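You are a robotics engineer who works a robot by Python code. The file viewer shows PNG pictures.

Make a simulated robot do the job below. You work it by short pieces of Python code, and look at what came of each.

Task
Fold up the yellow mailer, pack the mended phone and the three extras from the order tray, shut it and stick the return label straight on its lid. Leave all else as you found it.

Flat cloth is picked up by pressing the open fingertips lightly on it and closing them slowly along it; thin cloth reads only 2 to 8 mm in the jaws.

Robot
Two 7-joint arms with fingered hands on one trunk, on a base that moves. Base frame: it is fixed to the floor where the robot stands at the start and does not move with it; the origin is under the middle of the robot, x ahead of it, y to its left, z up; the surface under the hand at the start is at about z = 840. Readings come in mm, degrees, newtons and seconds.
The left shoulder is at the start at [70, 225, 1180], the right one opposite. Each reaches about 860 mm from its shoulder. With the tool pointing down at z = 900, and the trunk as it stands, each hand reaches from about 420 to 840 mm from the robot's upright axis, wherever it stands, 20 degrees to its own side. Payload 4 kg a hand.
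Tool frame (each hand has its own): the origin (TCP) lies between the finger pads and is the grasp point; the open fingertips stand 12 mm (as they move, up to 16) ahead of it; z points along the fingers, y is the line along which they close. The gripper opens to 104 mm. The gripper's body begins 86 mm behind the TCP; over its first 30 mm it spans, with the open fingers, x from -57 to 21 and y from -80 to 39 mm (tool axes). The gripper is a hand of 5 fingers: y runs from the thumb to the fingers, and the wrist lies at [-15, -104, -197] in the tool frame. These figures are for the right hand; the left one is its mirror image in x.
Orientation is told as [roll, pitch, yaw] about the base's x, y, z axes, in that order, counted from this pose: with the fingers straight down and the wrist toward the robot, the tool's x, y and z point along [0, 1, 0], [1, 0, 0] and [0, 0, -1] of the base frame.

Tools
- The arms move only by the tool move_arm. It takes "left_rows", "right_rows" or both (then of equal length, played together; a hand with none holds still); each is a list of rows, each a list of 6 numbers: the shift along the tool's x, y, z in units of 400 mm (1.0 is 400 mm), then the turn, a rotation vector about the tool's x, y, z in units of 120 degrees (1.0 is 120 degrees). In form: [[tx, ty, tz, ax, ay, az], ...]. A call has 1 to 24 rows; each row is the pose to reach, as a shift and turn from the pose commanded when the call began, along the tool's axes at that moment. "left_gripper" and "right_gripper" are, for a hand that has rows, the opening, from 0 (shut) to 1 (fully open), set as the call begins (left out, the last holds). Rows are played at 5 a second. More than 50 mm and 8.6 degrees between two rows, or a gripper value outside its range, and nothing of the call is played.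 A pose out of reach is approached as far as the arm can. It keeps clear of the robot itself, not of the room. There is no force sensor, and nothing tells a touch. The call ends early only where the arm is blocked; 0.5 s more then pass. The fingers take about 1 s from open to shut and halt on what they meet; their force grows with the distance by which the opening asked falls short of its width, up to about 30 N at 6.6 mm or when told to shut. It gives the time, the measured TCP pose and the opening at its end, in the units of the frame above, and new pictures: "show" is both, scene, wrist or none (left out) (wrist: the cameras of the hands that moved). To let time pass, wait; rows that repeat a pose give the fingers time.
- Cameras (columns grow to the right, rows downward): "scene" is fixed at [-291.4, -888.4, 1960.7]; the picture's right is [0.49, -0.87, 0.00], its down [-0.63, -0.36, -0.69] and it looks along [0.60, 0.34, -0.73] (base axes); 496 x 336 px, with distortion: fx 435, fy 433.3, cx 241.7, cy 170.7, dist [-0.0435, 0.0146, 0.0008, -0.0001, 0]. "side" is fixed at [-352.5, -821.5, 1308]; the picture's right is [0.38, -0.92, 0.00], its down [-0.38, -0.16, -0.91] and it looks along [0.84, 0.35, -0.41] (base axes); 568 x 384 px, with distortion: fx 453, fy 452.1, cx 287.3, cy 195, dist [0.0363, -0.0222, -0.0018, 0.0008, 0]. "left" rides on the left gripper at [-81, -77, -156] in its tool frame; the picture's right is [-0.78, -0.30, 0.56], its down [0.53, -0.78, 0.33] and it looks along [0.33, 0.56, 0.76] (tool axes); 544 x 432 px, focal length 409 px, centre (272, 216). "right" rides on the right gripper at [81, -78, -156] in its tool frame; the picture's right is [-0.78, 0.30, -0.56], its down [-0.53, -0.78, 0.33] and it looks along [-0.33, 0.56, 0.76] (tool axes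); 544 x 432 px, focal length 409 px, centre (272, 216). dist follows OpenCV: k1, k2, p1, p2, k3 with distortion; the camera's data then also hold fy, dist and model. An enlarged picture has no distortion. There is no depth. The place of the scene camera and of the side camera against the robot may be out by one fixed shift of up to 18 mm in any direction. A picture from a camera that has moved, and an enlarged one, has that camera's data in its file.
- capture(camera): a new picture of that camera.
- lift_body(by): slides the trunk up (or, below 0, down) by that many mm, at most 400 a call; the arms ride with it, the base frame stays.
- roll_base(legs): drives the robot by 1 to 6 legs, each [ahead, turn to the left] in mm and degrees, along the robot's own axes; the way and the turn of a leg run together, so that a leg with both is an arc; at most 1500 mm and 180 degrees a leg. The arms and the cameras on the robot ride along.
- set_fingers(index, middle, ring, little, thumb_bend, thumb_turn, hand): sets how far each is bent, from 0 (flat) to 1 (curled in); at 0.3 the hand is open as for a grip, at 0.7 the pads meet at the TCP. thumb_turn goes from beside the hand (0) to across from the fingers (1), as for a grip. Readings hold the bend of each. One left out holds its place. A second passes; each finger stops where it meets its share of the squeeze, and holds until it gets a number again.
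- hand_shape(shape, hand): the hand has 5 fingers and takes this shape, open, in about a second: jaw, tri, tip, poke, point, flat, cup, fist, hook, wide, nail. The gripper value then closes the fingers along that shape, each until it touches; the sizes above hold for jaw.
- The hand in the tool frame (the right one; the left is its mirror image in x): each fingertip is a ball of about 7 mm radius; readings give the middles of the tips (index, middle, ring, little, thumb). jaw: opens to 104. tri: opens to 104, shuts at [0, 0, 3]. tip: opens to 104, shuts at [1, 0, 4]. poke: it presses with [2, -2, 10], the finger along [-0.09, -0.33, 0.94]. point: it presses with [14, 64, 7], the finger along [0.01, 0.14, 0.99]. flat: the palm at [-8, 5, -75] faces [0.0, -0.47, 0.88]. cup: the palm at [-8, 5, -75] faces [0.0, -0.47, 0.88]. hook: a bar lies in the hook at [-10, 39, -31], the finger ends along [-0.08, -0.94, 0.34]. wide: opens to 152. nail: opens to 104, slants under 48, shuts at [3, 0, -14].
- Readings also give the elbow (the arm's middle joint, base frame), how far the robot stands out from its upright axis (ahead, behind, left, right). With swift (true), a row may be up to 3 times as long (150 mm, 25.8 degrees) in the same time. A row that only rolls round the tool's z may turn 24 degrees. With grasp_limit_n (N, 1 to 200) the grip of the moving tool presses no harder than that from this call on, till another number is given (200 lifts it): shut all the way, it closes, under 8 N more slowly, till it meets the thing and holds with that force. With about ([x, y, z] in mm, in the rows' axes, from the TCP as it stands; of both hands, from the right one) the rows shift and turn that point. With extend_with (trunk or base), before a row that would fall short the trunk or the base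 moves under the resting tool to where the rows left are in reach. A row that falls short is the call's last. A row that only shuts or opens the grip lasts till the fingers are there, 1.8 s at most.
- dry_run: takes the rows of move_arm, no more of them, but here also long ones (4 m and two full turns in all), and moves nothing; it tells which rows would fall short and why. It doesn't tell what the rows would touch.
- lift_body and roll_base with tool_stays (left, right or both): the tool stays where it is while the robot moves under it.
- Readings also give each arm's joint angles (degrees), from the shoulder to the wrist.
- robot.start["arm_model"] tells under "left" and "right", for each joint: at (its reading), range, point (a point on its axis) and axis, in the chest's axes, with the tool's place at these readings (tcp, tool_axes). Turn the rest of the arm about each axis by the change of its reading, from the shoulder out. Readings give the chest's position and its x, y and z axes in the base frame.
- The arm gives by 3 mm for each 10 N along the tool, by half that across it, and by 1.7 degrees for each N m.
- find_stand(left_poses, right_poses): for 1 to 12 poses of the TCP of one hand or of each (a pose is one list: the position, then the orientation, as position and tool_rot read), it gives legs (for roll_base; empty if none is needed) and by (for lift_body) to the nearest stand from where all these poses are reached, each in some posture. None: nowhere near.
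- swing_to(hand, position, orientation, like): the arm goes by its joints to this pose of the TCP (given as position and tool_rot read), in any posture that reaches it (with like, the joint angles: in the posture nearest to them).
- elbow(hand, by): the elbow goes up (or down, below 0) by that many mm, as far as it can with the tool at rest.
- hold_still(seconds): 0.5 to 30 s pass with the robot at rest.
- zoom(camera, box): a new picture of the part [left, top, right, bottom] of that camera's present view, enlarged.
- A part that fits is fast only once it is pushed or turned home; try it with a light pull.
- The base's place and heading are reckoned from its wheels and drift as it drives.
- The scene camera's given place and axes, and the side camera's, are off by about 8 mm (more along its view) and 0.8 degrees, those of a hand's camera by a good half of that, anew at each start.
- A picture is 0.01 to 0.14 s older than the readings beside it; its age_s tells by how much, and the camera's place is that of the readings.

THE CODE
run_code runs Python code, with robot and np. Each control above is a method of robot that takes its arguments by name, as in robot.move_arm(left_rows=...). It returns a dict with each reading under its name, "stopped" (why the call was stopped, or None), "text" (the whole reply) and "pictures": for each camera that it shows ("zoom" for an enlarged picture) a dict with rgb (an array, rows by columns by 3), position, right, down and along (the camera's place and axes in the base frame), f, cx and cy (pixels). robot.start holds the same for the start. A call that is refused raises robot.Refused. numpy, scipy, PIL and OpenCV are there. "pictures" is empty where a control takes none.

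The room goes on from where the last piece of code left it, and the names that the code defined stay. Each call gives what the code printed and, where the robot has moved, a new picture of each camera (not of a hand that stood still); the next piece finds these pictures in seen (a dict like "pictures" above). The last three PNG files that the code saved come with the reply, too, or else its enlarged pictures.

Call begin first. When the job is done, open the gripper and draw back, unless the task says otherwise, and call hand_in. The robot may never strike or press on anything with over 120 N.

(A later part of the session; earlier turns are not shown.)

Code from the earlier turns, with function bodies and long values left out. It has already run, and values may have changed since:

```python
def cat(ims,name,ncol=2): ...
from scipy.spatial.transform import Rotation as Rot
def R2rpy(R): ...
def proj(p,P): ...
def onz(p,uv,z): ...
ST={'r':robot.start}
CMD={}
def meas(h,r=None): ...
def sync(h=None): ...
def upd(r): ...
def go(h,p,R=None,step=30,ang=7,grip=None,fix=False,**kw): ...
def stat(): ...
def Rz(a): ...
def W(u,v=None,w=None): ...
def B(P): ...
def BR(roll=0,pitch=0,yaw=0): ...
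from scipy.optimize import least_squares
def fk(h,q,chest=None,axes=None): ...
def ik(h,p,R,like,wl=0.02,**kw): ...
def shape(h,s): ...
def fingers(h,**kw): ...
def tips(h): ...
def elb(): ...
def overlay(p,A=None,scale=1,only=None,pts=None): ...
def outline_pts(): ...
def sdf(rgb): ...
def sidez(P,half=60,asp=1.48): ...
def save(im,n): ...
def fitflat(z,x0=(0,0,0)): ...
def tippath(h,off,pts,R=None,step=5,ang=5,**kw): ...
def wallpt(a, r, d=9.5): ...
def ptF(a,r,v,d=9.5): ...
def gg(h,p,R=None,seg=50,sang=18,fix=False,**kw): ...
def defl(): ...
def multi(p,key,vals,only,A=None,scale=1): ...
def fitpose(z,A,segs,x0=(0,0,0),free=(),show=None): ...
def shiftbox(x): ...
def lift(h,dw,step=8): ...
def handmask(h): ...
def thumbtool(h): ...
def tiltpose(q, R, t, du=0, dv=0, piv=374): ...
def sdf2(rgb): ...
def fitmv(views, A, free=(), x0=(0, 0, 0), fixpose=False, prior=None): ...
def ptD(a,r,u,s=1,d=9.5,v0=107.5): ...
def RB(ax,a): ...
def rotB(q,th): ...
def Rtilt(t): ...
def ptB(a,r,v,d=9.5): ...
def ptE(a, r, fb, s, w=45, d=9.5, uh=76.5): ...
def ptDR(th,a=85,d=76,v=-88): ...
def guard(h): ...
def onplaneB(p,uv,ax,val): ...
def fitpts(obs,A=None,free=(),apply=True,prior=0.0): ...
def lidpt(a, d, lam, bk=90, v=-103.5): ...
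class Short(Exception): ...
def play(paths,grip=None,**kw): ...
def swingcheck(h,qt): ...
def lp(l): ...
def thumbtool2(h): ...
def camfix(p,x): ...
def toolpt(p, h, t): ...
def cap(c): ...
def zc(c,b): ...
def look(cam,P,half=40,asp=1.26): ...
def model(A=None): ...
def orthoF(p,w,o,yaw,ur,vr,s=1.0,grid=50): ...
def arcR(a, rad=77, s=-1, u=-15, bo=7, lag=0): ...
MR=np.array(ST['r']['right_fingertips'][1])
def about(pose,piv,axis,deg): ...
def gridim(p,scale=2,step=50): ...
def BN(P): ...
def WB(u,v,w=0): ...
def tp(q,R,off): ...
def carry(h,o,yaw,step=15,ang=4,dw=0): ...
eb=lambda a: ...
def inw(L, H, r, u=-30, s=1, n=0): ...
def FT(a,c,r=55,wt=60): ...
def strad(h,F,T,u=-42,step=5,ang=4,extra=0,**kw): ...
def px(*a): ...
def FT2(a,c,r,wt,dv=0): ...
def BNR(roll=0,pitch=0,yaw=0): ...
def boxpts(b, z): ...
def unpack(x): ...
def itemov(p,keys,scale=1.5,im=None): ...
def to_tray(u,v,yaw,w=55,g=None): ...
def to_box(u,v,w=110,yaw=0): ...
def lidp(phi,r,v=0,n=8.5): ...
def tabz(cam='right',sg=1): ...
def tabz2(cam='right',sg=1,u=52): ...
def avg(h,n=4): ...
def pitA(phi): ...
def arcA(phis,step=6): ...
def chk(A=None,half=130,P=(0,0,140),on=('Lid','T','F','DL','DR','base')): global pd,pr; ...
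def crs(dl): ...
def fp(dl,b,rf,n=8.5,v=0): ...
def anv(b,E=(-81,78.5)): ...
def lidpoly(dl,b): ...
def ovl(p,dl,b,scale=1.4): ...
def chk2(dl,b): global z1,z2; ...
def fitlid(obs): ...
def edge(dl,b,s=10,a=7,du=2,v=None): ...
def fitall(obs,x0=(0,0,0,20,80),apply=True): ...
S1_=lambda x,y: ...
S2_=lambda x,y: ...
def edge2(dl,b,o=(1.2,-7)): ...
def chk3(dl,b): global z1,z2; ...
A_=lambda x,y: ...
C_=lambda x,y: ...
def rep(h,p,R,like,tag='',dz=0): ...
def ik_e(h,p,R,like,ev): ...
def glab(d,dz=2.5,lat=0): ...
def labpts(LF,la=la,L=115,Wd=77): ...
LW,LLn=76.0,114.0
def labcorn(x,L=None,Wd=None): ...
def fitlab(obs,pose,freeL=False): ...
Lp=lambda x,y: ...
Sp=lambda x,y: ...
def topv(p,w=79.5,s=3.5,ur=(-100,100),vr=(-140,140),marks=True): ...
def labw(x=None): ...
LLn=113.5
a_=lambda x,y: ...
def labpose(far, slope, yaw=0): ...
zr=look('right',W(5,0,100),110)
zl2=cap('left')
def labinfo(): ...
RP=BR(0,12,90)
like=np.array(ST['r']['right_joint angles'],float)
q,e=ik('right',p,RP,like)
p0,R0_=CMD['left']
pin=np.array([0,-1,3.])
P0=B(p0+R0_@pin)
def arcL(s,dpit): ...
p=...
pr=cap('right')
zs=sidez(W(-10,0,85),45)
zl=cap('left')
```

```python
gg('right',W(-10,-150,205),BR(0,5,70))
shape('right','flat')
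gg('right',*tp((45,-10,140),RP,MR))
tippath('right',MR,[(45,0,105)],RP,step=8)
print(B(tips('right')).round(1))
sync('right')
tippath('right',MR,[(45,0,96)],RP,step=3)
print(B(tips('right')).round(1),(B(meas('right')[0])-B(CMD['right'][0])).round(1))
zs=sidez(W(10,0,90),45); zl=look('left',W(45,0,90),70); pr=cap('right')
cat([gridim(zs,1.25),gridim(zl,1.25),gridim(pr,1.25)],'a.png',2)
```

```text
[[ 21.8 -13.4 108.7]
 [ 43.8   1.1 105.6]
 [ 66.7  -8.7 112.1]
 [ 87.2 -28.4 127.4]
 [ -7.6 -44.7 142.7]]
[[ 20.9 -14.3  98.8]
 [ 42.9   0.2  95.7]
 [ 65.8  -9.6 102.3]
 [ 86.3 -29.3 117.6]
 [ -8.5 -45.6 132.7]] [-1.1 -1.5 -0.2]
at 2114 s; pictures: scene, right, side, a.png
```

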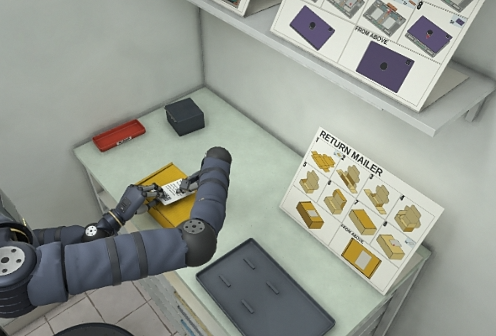

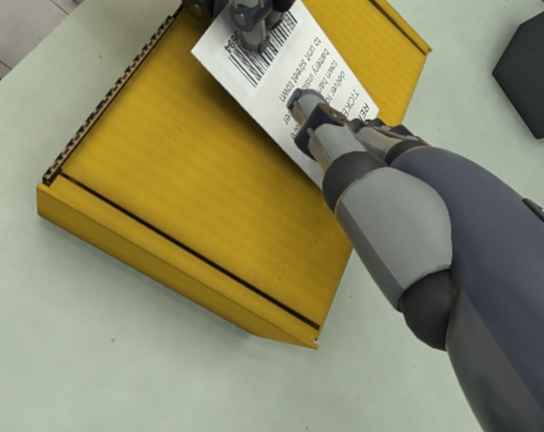

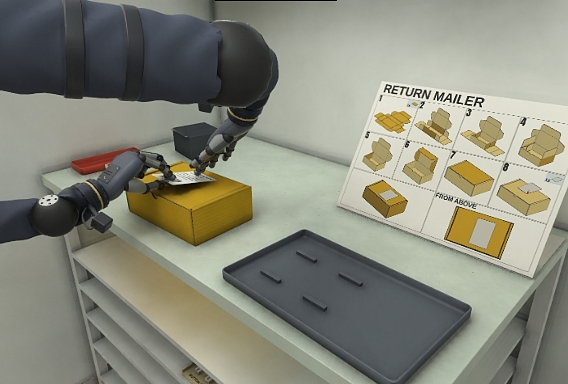

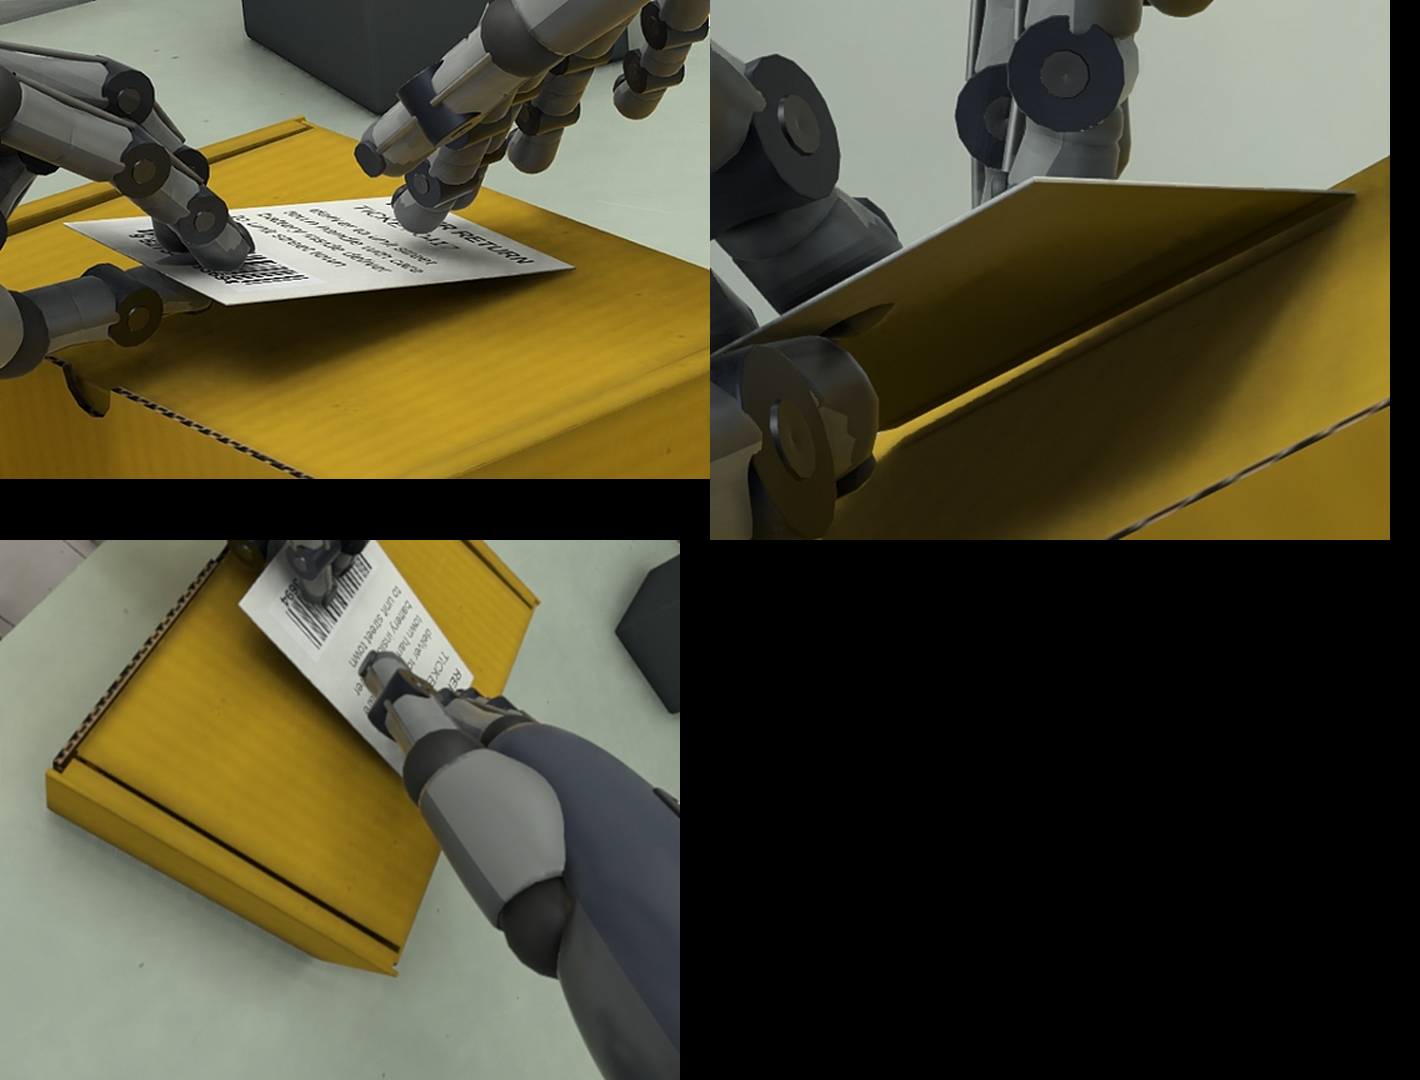

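```python
p,R=arcL(9.3,13.5); go('left',p,R,step=2,ang=1.5)
RP=BR(0,25,90)
tippath('right',MR,[(47,0,97)],RP,step=4,ang=3)
for w in [91,88,85]:
    tippath('right',MR,[(47,0,w)],RP,step=1.5)
    print(w,B(tips('right'))[:2].round(1).tolist(),(B(meas('right')[0])-B(CMD['right'][0])).round(1),B(tips('left'))[4].round(1))
zs=sidez(W(10,0,90),45); zl=look('left',W(45,0,90),70); pr=cap('right')
cat([gridim(zs,1.25),gridim(zl,1.25),topv(pr,79.5,s=2.5)],'a.png',2)
```

```text
91 [[24.2, -10.4, 97.4], [46.0, 2.4, 90.0]] [-0.   0.9 -0.5] [-45.4  -1.8  92.1]
88 [[25.1, -10.4, 96.9], [47.0, 2.4, 89.5]] [0.9 0.9 2. ] [-45.3  -1.7  92.1]
85 [[25.5, -12.2, 93.1], [46.5, 0.1, 86.1]] [ 1.3 -1.   1. ] [-45.5  -1.9  92.2]
at 2120 s; pictures: scene, right, left, side, a.png
```

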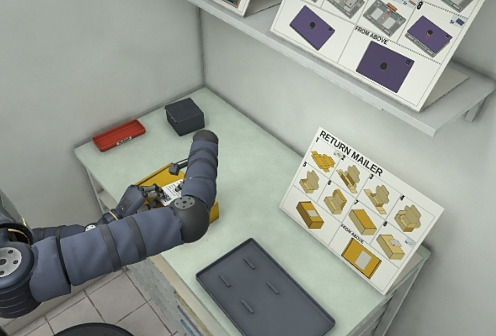

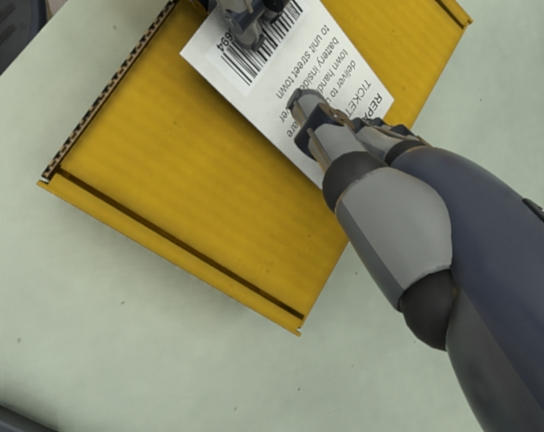

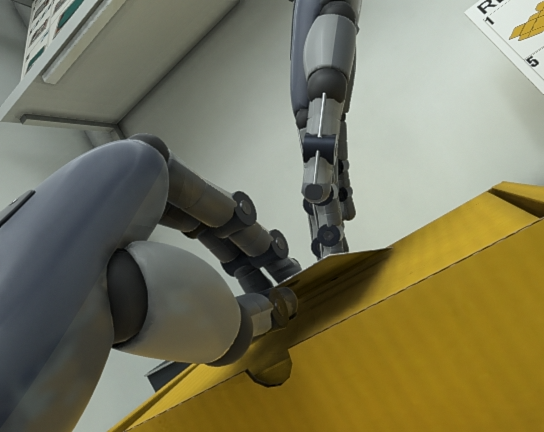

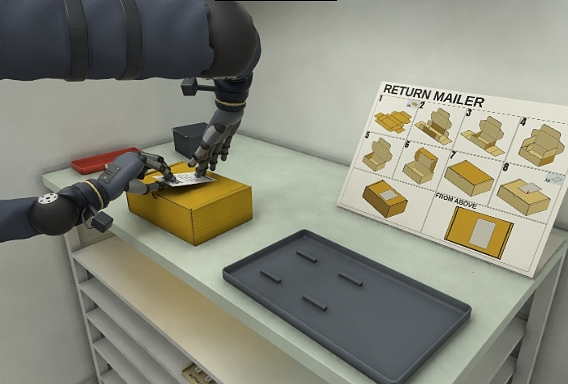

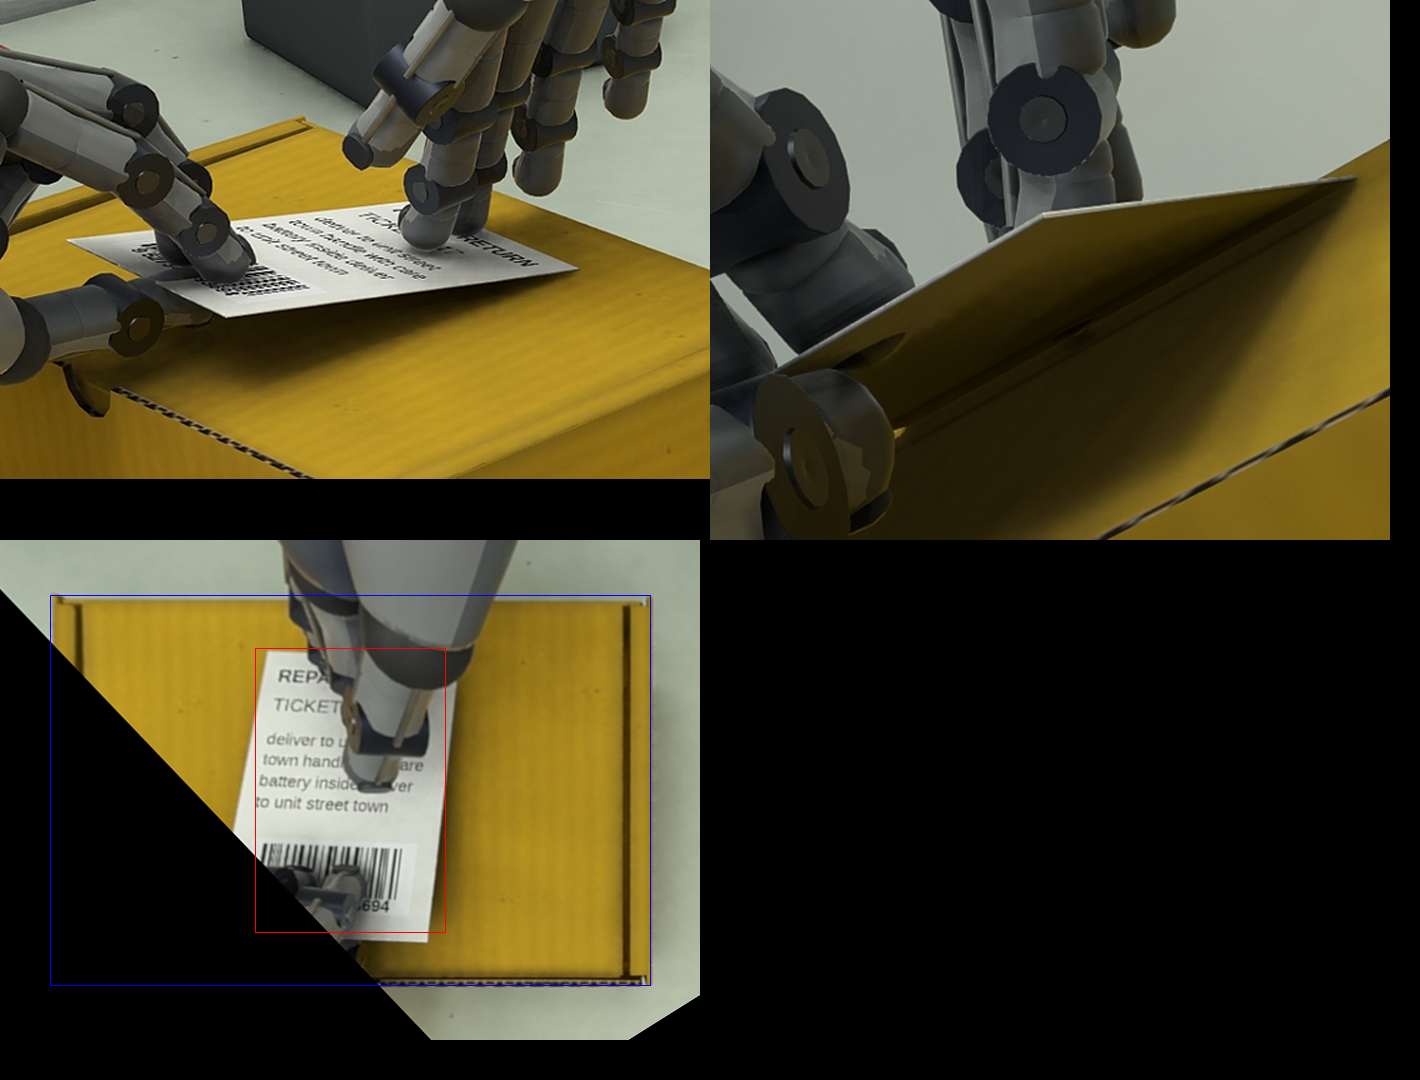

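```python
zr=look('right',W(0,-20,85),150)
zs=sidez(W(0,-30,85),58)
cat([gridim(zr,1.6),gridim(zs,1.5)],'a.png',2); print(B(zr['position']).round(1))
```

```text
[ -50.4 -113.6  287.4]
at 2120 s; pictures: a.png
```

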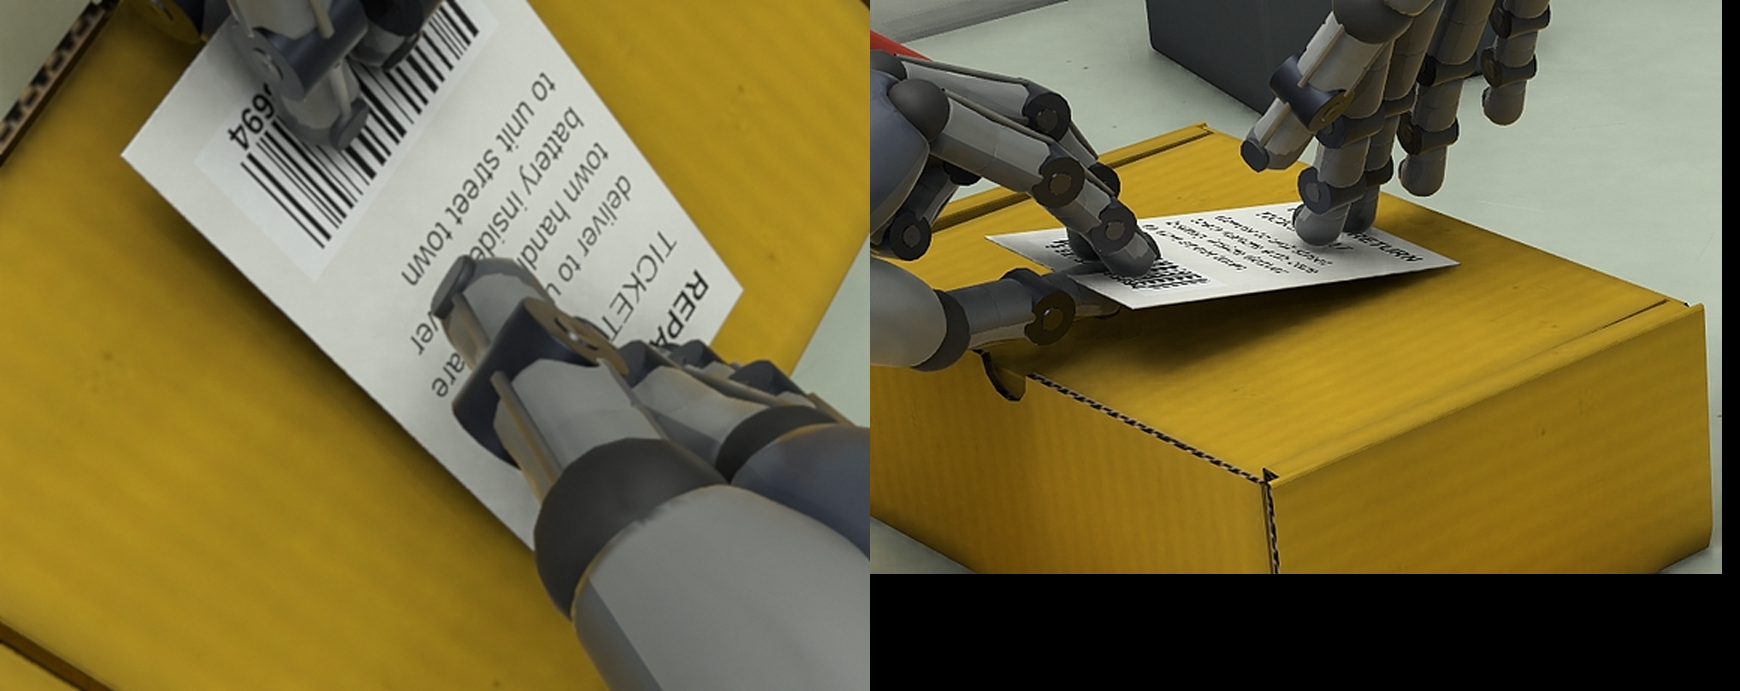

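```python
def fitflat(pic,pts,lines,wfar=80):
    def corn(x):
        R=Rz(x[2]); s=np.radians(x[3]); f=np.array([x[0],x[1],wfar])
        d=R@np.array([-np.cos(s),0,np.sin(s)])*LLn; e=R@np.array([0,LW/2,0])
        return np.array([f+d+e,f+d-e,f-e,f+e])
    def f(x):
        C=proj(pic,W(corn(x))); out=[]
        for i,uv in pts: out+=list(C[i]-uv)
        for i,j,uv in lines:
            d=C[j]-C[i]; d/=np.linalg.norm(d); e=uv-C[i]; out.append(e[0]*d[1]-e[1]*d[0])
        return np.array(out)
    s=least_squares(f,[55,0,0,10]); print('far u,v,yaw,slope',s.x.round(1),s.fun.round(1)); return s.x
b_=lambda x,y: np.array([x-870,y])/1.5
fitflat(zr,[(1,a_(120,155)),(3,a_(744,291))],[(1,2,a_(533,549)),(0,3,a_(497,0)),(0,1,a_(230,10)),(2,3,a_(708,346))])
fitflat(zs,[(0,b_(986,237)),(1,b_(1137,309)),(2,b_(1461,264))],[(0,3,b_(1290,201))])
def edgeyaw(pic,p1,p2,w):
    a=B(onz(pic,p1,840+w)); b=B(onz(pic,p2,840+w)); d=b-a; print(a.round(1),b.round(1),np.degrees(np.arctan2(d[1],d[0])).round(1))
edgeyaw(zs,b_(1270,485),b_(1703,306),78.5); edgeyaw(zs,b_(1262,480),b_(1030,376),78.5); edgeyaw(zs,b_(1686,303),b_(1213,133),79)
edgeyaw(zr,a_(790,378),a_(870,228),79)
```

```text
far u,v,yaw,slope [54.  -5.  -3.5  5.4] [-4.8  0.8  1.6  0.2 -0.6 -3.4 -1.   1.7]
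far u,v,yaw,slope [53.  -5.6 -1.5 10.7] [-0.9  0.4 -0.3 -0.5  1.1 -0.8  0.6]
[ -76.  -117.3   78.5] [  78.3 -118.8   78.5] -0.5
[ -75.6 -113.4   78.5] [-77.5 -12.1  78.5] 91.1
[  75.8 -114.3   79. ] [ 72.8 106.4  79. ] 90.8
[76.6 25.3 79. ] [76.1 67.1 79. ] 90.6
at 2120 s; pictures: none, as the robot has not moved
```

```python
p,R=CMD['left']; piv=W(47,-3,80); Rr=Rz(2.2)
go('left',piv+Rr@(p-piv),Rr@R,step=1.2,ang=0.6)
print(B(tips('left'))[4].round(1),B(tips('right'))[1].round(1))
zr=look('right',W(0,-20,85),150); zs=sidez(W(0,-30,85),58)
cat([gridim(zr,1.6),gridim(zs,1.5)],'a.png',2)
```

```text
[-46.7  -3.8  91.3] [47.2 -0.7 86.1]
at 2121 s; pictures: scene, left, side, a.png
```

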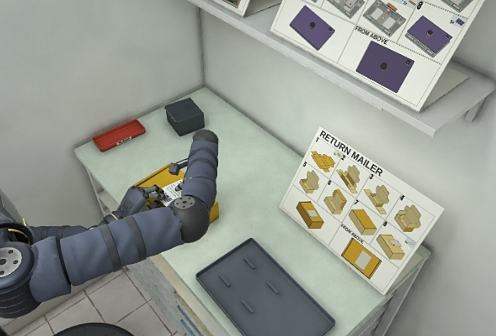

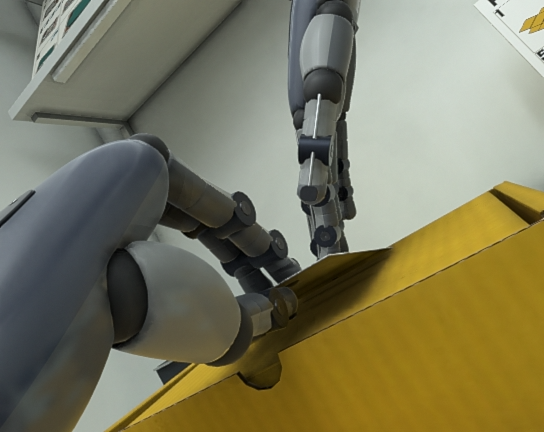

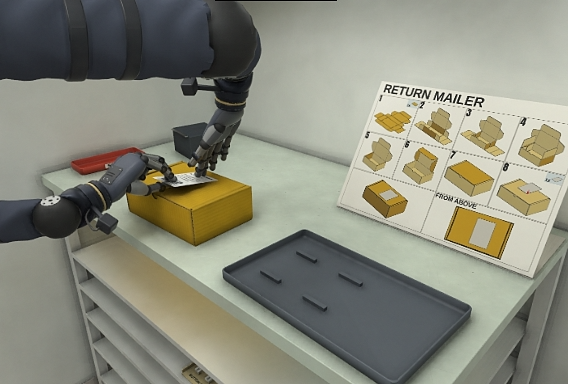

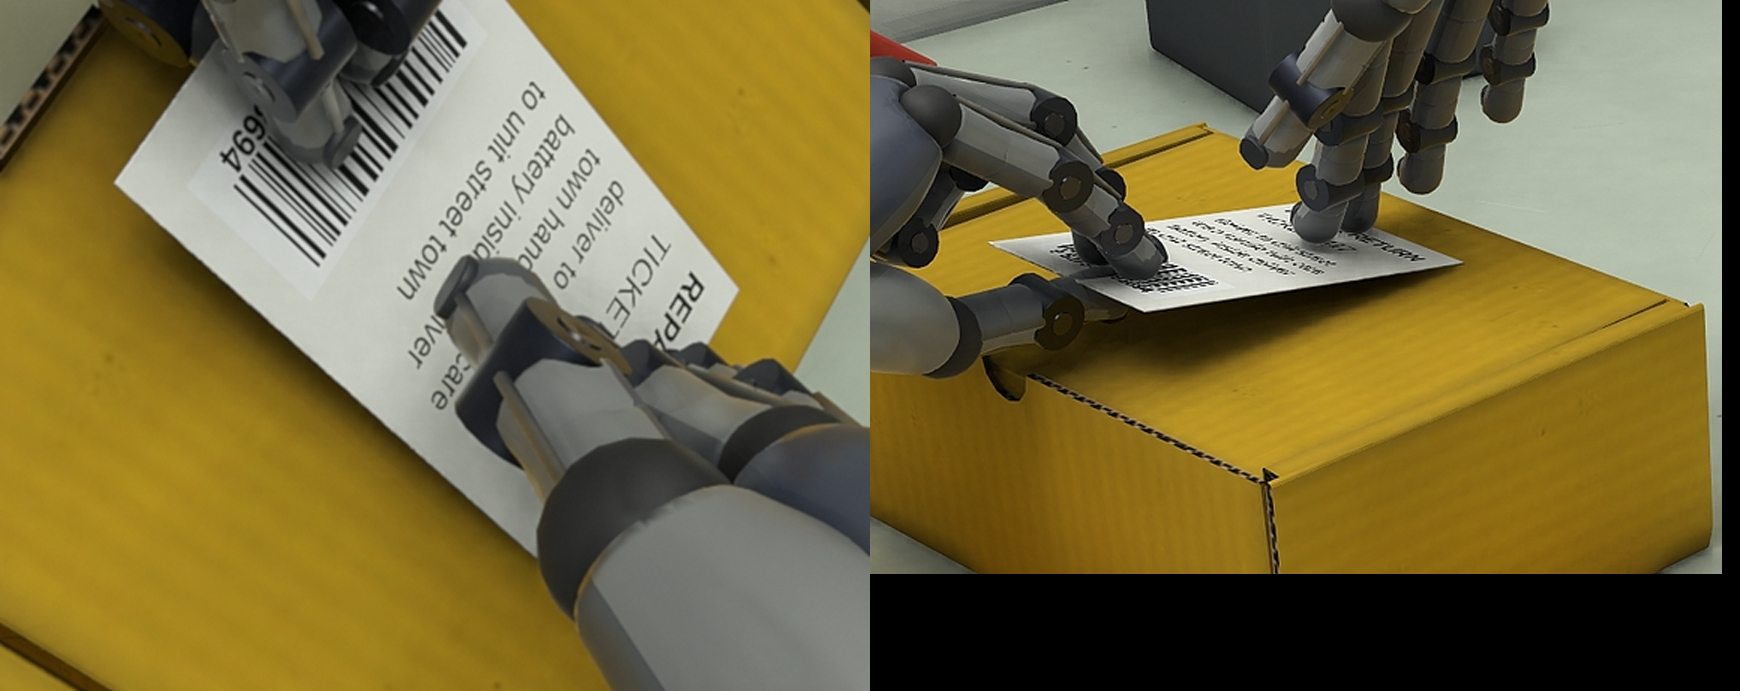

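```python
fitflat(zr,[(1,a_(113,182)),(3,a_(740,289))],[(1,2,a_(535,554)),(0,3,a_(507,0)),(0,1,a_(200,62)),(2,3,a_(706,344))])
fitflat(zs,[(0,b_(988,242)),(1,b_(1144,312)),(2,b_(1463,263))],[(0,3,b_(1290,203))])
tippath('right',MR,[(47,0,83.5)],RP,step=1.5)
fingers('left',index=0.52,middle=0.52)
print(B(tips('left'))[[0,1,4]].round(1),B(tips('right'))[1].round(1),(B(meas('right')[0])-B(CMD['right'][0])).round(1))
zr=look('right',W(0,-20,85),150); zs=sidez(W(0,-30,85),58)
cat([gridim(zr,1.6),gridim(zs,1.5)],'a.png',2)
```

```text
far u,v,yaw,slope [53.2 -5.6 -0.5 10.1] [ 1.  -0.6 -0.8 -0.6  0.4  1.2 -0.3  0.1]
far u,v,yaw,slope [52.8 -5.9 -0.3 10.5] [-1.   0.2 -0.1 -0.2  1.1 -0.4  0. ]
[[-37.  -11.  107.7]
 [-37.1   5.4 108.3]
 [-47.7  -3.1  89.9]] [47.2 -0.2 86.5] [ 1.  -0.4  1. ]
at 2123 s; pictures: scene, left, side, a.png
```

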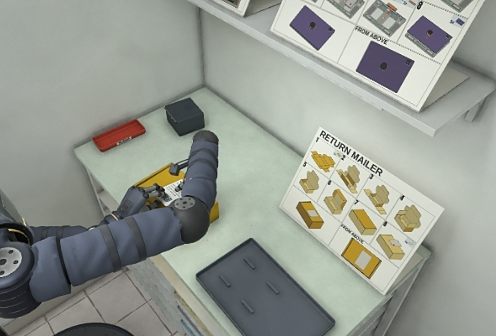

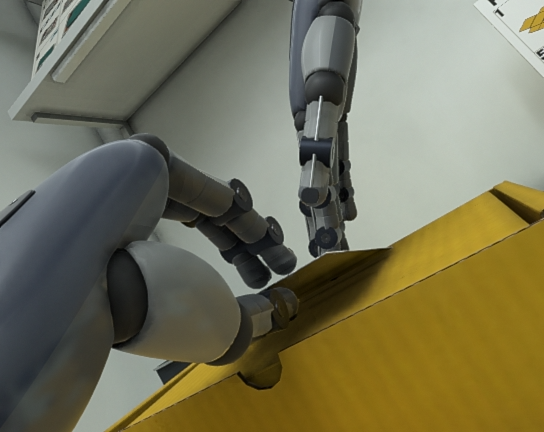

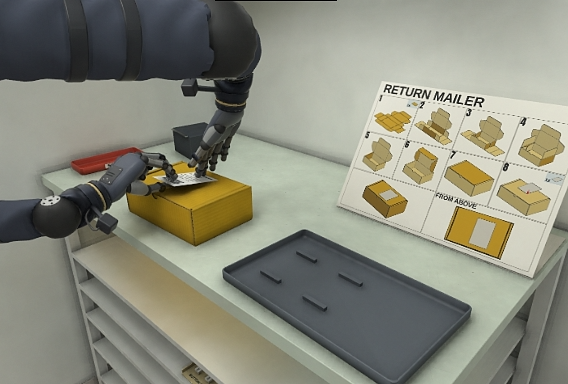

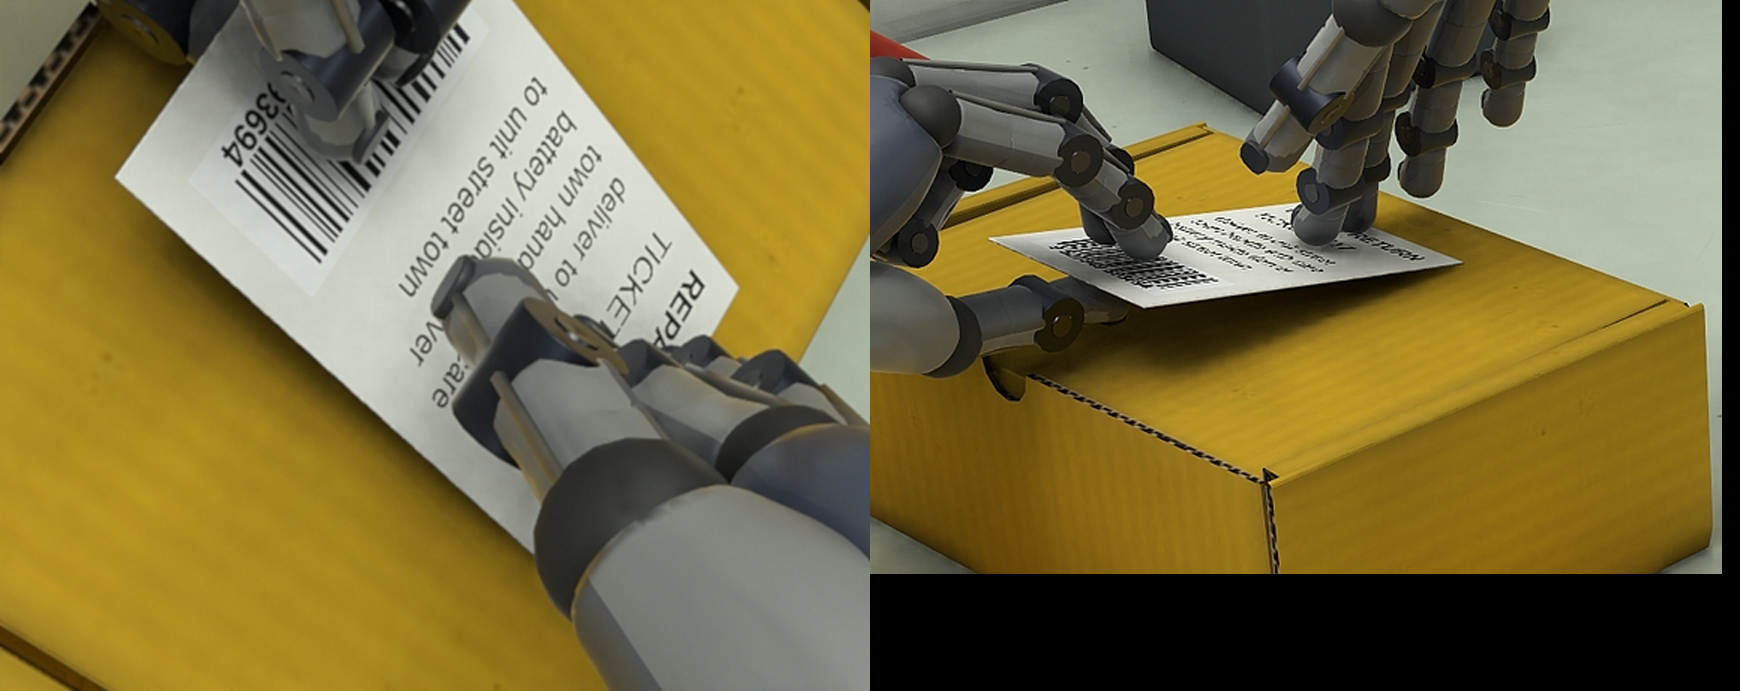

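```python
p,R=CMD['left']; P=B(p)
go('left',W(*(P+[-3,-1.5,-0.5])),R,step=1.5)
go('left',W(*(P+[-24,-1.5,-1.5])),R,step=1.5)
go('left',W(*(P+[-45,-1.5,6])),R,step=6)
print(B(tips('left'))[[0,1,4]].round(1),B(tips('right'))[1].round(1),(B(meas('right')[0])-B(CMD['right'][0])).round(1))
pr=cap('right'); zs=sidez(W(0,-30,85),58)
cat([topv(pr,79,s=3),gridim(zs,1.5)],'a.png',2)
```

```text
[[-72.5 -10.7 131. ]
 [-75.4   6.4 130.5]
 [-93.6  -6.   97.2]] [47.3  1.  85.5] [ 0.9 -0.6  0.6]
at 2129 s; pictures: scene, left, side, a.png
```

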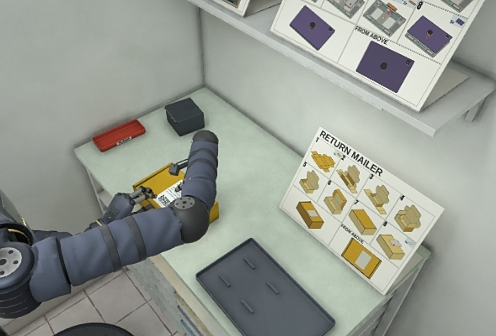

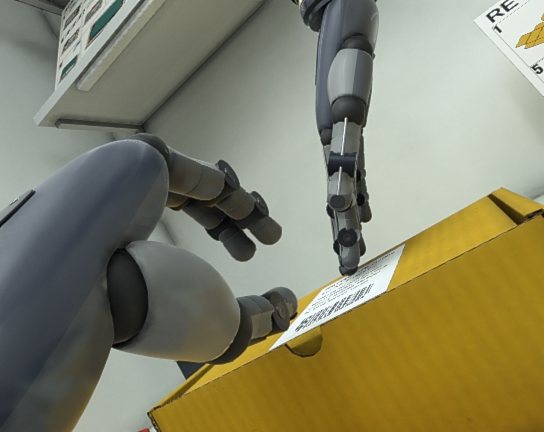

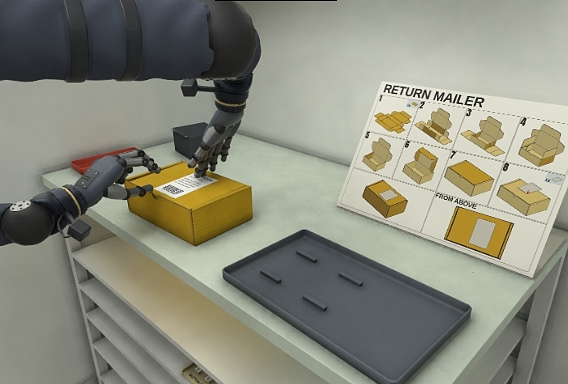

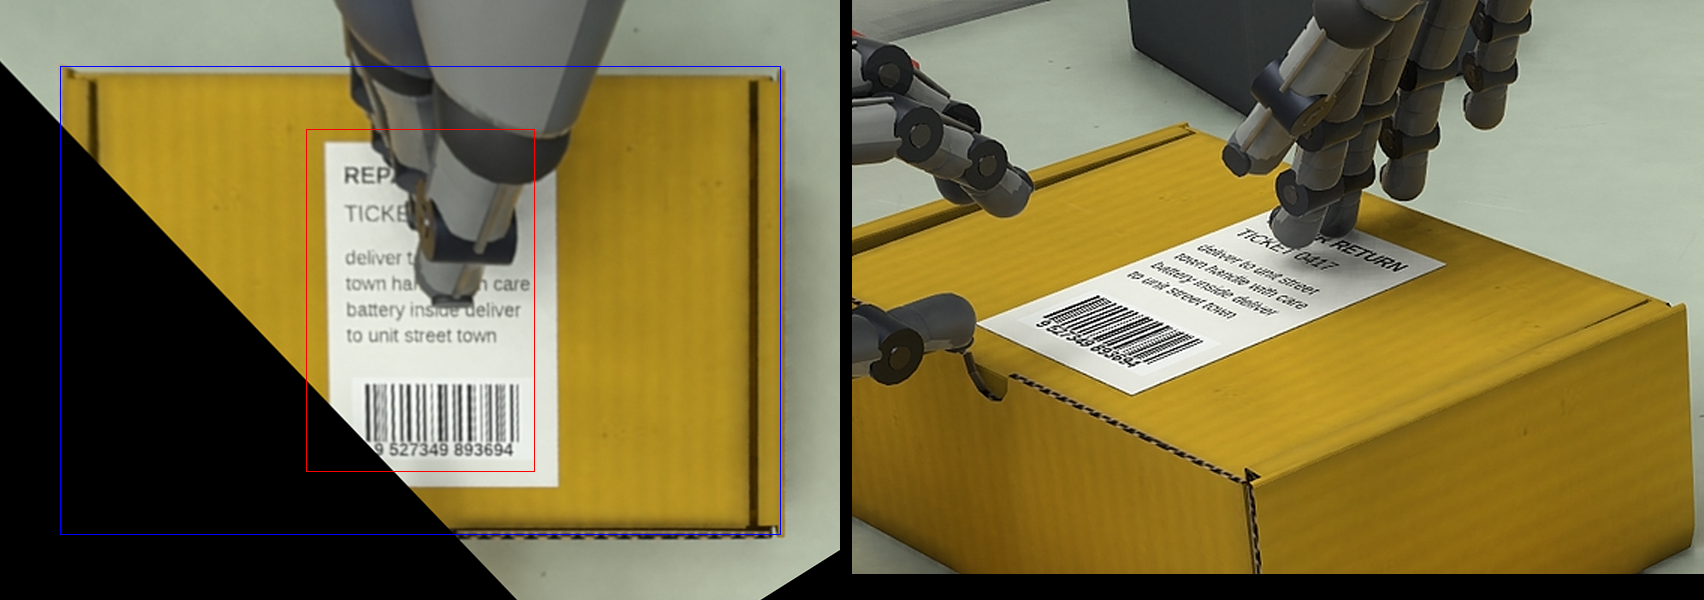

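```python
go('left',W(-110,40,150),BR(0,-66,-3),step=12,ang=3)
go('left',W(-90,150,190),BR(0,-66,-20),step=15,ang=3)
print(ST['r']['left_joint angles'],elb())
def press(u,v,d=7,t=1.5):
    wc=86+(u-47)*0.017
    tippath('right',MR,[(u,v,wc+10)],RP,step=12)
    tippath('right',MR,[(u,v,wc+2),(u,v,wc-d)],RP,step=2)
    upd(robot.hold_still(seconds=t))
    print((u,v),B(tips('right'))[1].round(1),(B(meas('right')[0])-B(CMD['right'][0])).round(1))
    tippath('right',MR,[(u,v,wc+10)],RP,step=4)
tippath('right',MR,[(47,0,79)],RP,step=2); upd(robot.hold_still(seconds=1.5))
print(B(tips('right'))[1].round(1),(B(meas('right')[0])-B(CMD['right'][0])).round(1))
tippath('right',MR,[(47,0,96)],RP,step=4)
press(-4,-6,8,3)
zs=sidez(W(0,-30,85),58)
press(-48,-6,8)
cat([gridim(zs,1.5),gridim(sidez(W(0,-30,85),58),1.5)],'a.png',2)
```

```text
STOPPED: stopped in row 8 (left hand): the arm was blocked; the commanded pose is now the measured one
left off by [-2.2 -4.7 -0.4] 0.3 [-21.0, 54.5, -27.8, 130.9, 87.1, 38.8, -57.4]
['stopped in row 8 (left hand): the arm was blocked; the commanded pose is now the measured one']
Traceback (most recent call last):
  File "code278", line 2, in <module>
    go('left',W(-90,150,190),BR(0,-66,-20),step=15,ang=3)
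    ~~^^^^^^^^^^^^^^^^^^^^^^^^^^^^^^^^^^^^^^^^^^^^^^^^^^^
  File "code5", line 55, in go
    ok=play({h:path(h,[(p,R)],step,ang)},grip={h:grip} if grip is not None else None,**kw)
  File "code76", line 22, in play
    raise Short()
Short
at 2133 s; pictures: scene, right, left, side
```

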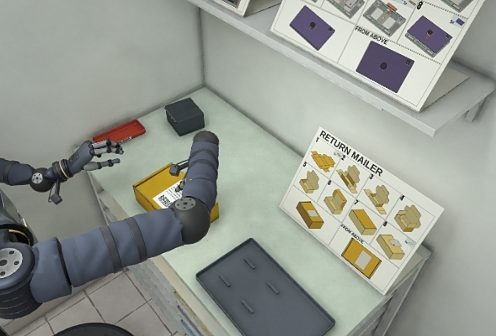

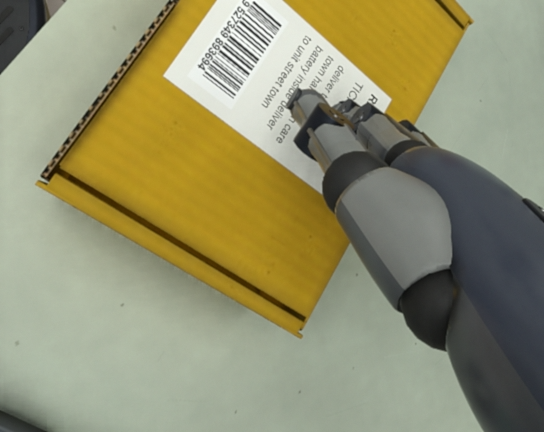

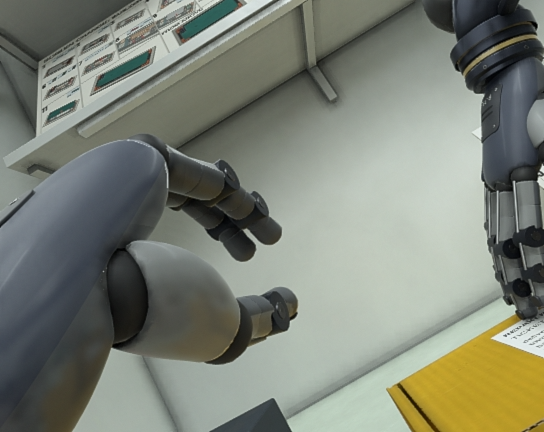

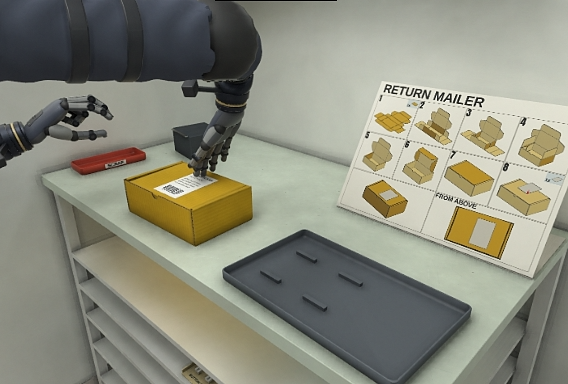

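```python
stat(); print(elb(),BN(ST['r']['left_elbow']).round()); print(ST['r']['text'])
```

```text
left [363.3, -103.7, 1029.6] [-0.2, -65.9, -37.9] w 23.9 j [-21.0, 54.5, -27.8, 130.9, 87.1, 38.8, -57.4] elb [86.9, 332.1, 1078.3] err [0. 0. 0.]
right [405.9, -381.8, 950.1] [0.0, 24.4, 71.7] w 96.1 j [85.3, 14.1, -100.5, 65.8, 99.5, -68.4, -44.6] elb [144.5, -530.1, 1241.5] err [ 0.5 -1.  -0.5]
base [-112.1, -111.9, -22.2] chest [-111.9, -118.0, 1270.0] t 2132.8
48 [-514.  340.  238.]
clock: 2132.8
left_position: [363.3, -103.7, 1029.6]
left_tool_rot: [-0.2, -65.9, -37.9]
left_gripper_width: 23.9
left_shape: fingers
left_bend: [0.51, 0.52, 1.0, 1.0, 0.72, 1.0]
left_fingertips: [[-6.1, 31.0, 5.3], [11.1, 29.9, 3.8], [25.1, -4.5, -65.6], [36.1, -5.0, -71.3], [0.4, -8.5, 3.1]]
left_joint angles: [-21.0, 54.5, -27.8, 130.9, 87.1, 38.8, -57.4]
left_elbow: [86.9, 332.1, 1078.3]
right_position: [405.9, -381.8, 950.1]
right_tool_rot: [0.0, 24.4, 71.7]
right_gripper_width: 96.1
right_shape: flat
right_bend: [0.0, 0.0, 0.0, 0.0, 0.7, 0.0]
right_fingertips: [[12.2, 95.7, -25.3], [-10.8, 105.8, -19.6], [-33.9, 96.8, -24.1], [-54.6, 76.5, -36.3], [40.4, 55.3, -46.7]]
right_joint angles: [85.3, 14.1, -100.5, 65.8, 99.5, -68.4, -44.6]
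right_elbow: [144.5, -530.1, 1241.5]
left joints allow a turn about the tool's z of: [80.0, -110.0]
trunk travel left (down, up): [-766.0, 174.0]
robot x, y, heading: [-112.1, -111.9, -22.2]
stands out: [648.0, 270.0, 566.0, 362.0]
chest position: [-111.9, -118.0, 1270.0]
chest axes: [[0.9256, -0.3785, -0.0002], [0.3785, 0.9256, 0.0015], [-0.0004, -0.0015, 1.0]]
stopped in row 8 (left hand): the arm was blocked; the commanded pose is now the measured one
at 2133 s; pictures: none, as the robot has not moved
```

```python
for k in range(2):
    r=upd(robot.elbow(hand='left',by=-60)); print(elb(),BN(r['left_elbow']).round(),r['stopped'],r['left_joint angles'])
sync('left'); stat()
```

```text
134 [-587.  254.  183.] None [-30.7, 33.1, -9.0, 130.9, 68.1, 15.6, -46.9]
244 [-615.  144.  147.] None [-31.9, 11.2, 3.3, 130.9, -56.9, 11.5, 70.5]
left [364.0, -103.2, 1028.5] [-0.1, -65.9, -37.8] w 23.9 j [-31.9, 11.2, 3.3, 130.9, -56.9, 11.5, 70.5] elb [-77.5, 184.4, 986.8] err [0. 0. 0.]
right [407.0, -381.1, 952.4] [0.0, 24.5, 71.9] w 0.0 j [85.3, 14.1, -100.5, 65.9, 99.5, -68.4, -44.5] elb [144.7, -529.1, 1240.1] err [ 1.6 -0.3  1.8]
base [-112.1, -111.9, -22.2] chest [-111.5, -115.7, 1271.6] t 2136.8
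at 2137 s; pictures: scene, right, side
```

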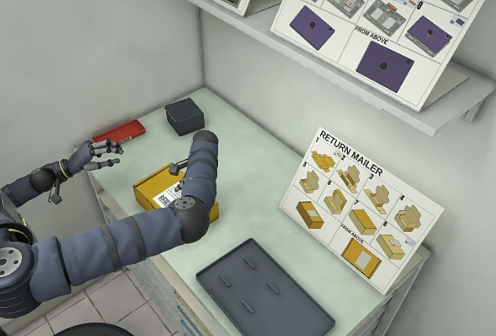

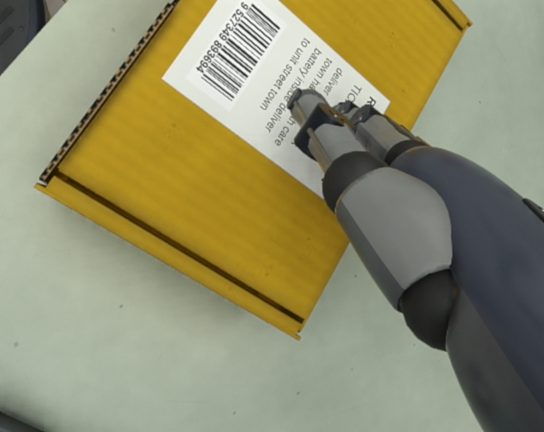

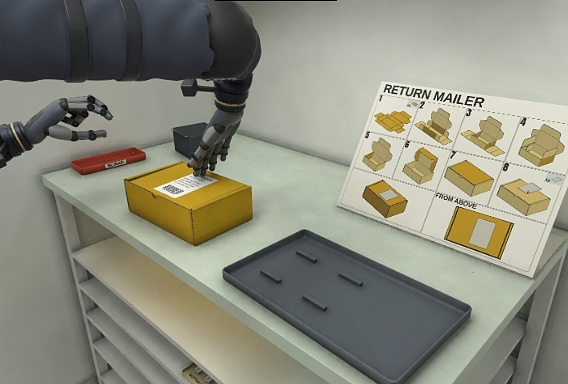

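```python
def press(u,v,d=7,t=1.5):
    wc=86+(u-47)*0.017
    tippath('right',MR,[(u,v,wc+10)],RP,step=12)
    tippath('right',MR,[(u,v,wc+2),(u,v,wc-d)],RP,step=2)
    upd(robot.hold_still(seconds=t))
    print((u,v),B(tips('right'))[1].round(1),(B(meas('right')[0])-B(CMD['right'][0])).round(1),elb())
    z=sidez(W(0,-30,85),58)
    tippath('right',MR,[(u,v,wc+10)],RP,step=4)
    return z
tippath('right',MR,[(47,0,79)],RP,step=2); upd(robot.hold_still(seconds=1.5))
print(B(tips('right'))[1].round(1),(B(meas('right')[0])-B(CMD['right'][0])).round(1))
tippath('right',MR,[(47,0,96)],RP,step=4)
za=press(-4,-6,9,3)
zb=press(-48,-6,9)
cat([gridim(za,1.5),gridim(zb,1.5)],'a.png',2)
```

```text
[47.8  3.1 83. ] [2.3 2.3 1.4]
(-4, -6) [-3.5 -3.1 82.7] [1.6 2.3 3.2] 247
(-48, -6) [-49.2  -4.1  81.3] [0.7 1.5 3.4] 243
at 2156 s; pictures: scene, right, side, a.png
```

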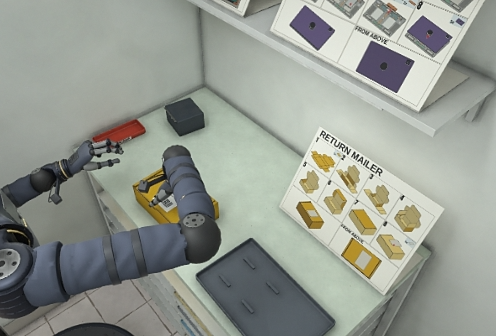

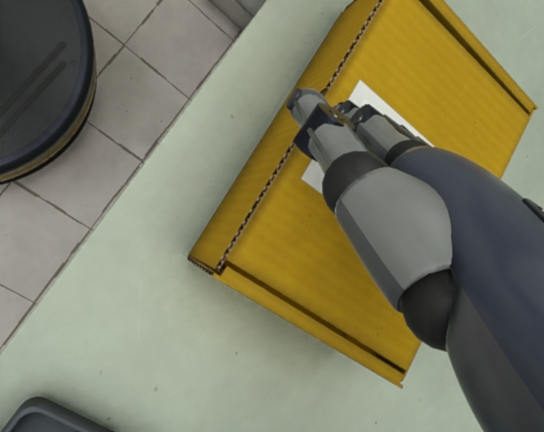

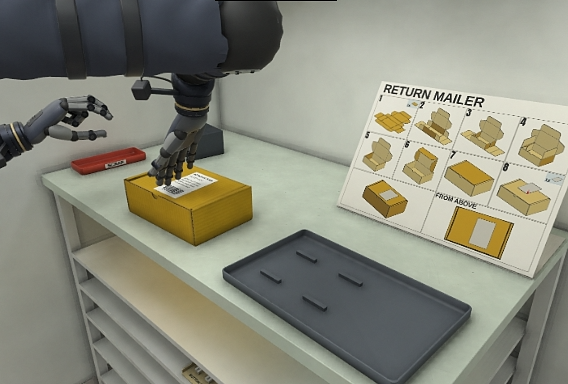

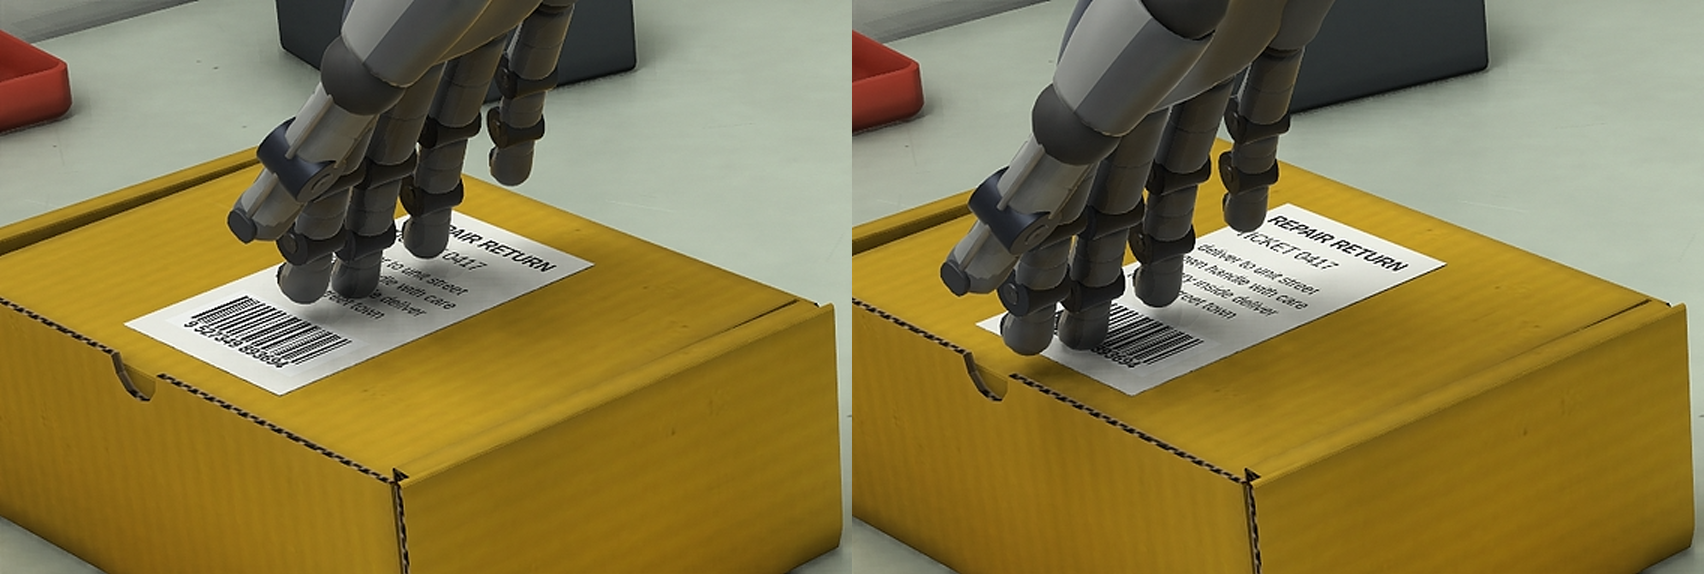

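```python
for u,v in [(-50,20),(-4,20),(42,20),(42,-35),(-4,-35),(-50,-35)]:
    press(u,v,9,1.0)
press(-4,-8,12,3)
z0=sidez(W(0,-30,85),58)
tippath('right',MR,[(-25,-7,92),(-25,-7,82.5)],RP,step=3)
print(B(tips('right'))[1].round(1),(B(meas('right')[0])-B(CMD['right'][0])).round(1))
tippath('right',MR,[(-10,-7,82.7)],RP,step=2)
print(B(tips('right'))[1].round(1),(B(meas('right')[0])-B(CMD['right'][0])).round(1))
tippath('right',MR,[(-10,-7,100),(-10,-30,150)],RP,step=8)
z1=sidez(W(0,-30,85),58)
cat([gridim(z0,1.5),gridim(z1,1.5)],'a.png',2)
```

```text
(-50, 20) [-48.4  22.2  82.4] [2.3 1.6 3.3] 248
(-4, 20) [-3.1 21.3 83.2] [1.4 0.3 3.3] 248
(42, 20) [41.7 22.1 83.8] [0.9 1.3 4.5] 248
(42, -35) [ 42.3 -34.2  83.1] [2.4 2.5 4.3] 246
(-4, -35) [ -2.4 -33.2  82.6] [2.5 2.4 4.2] 249
(-50, -35) [-50.2 -32.6  81.6] [1.  2.1 3.8] 247
(-4, -8) [-4.1 -4.1 81. ] [1.4 3.  4.3] 248
[-24.4  -5.6  83.4] [2.1 1.3 0.6]
[-9.7 -4.6 85.5] [0.8 1.8 1.6]
at 2208 s; pictures: scene, right, side, a.png
```

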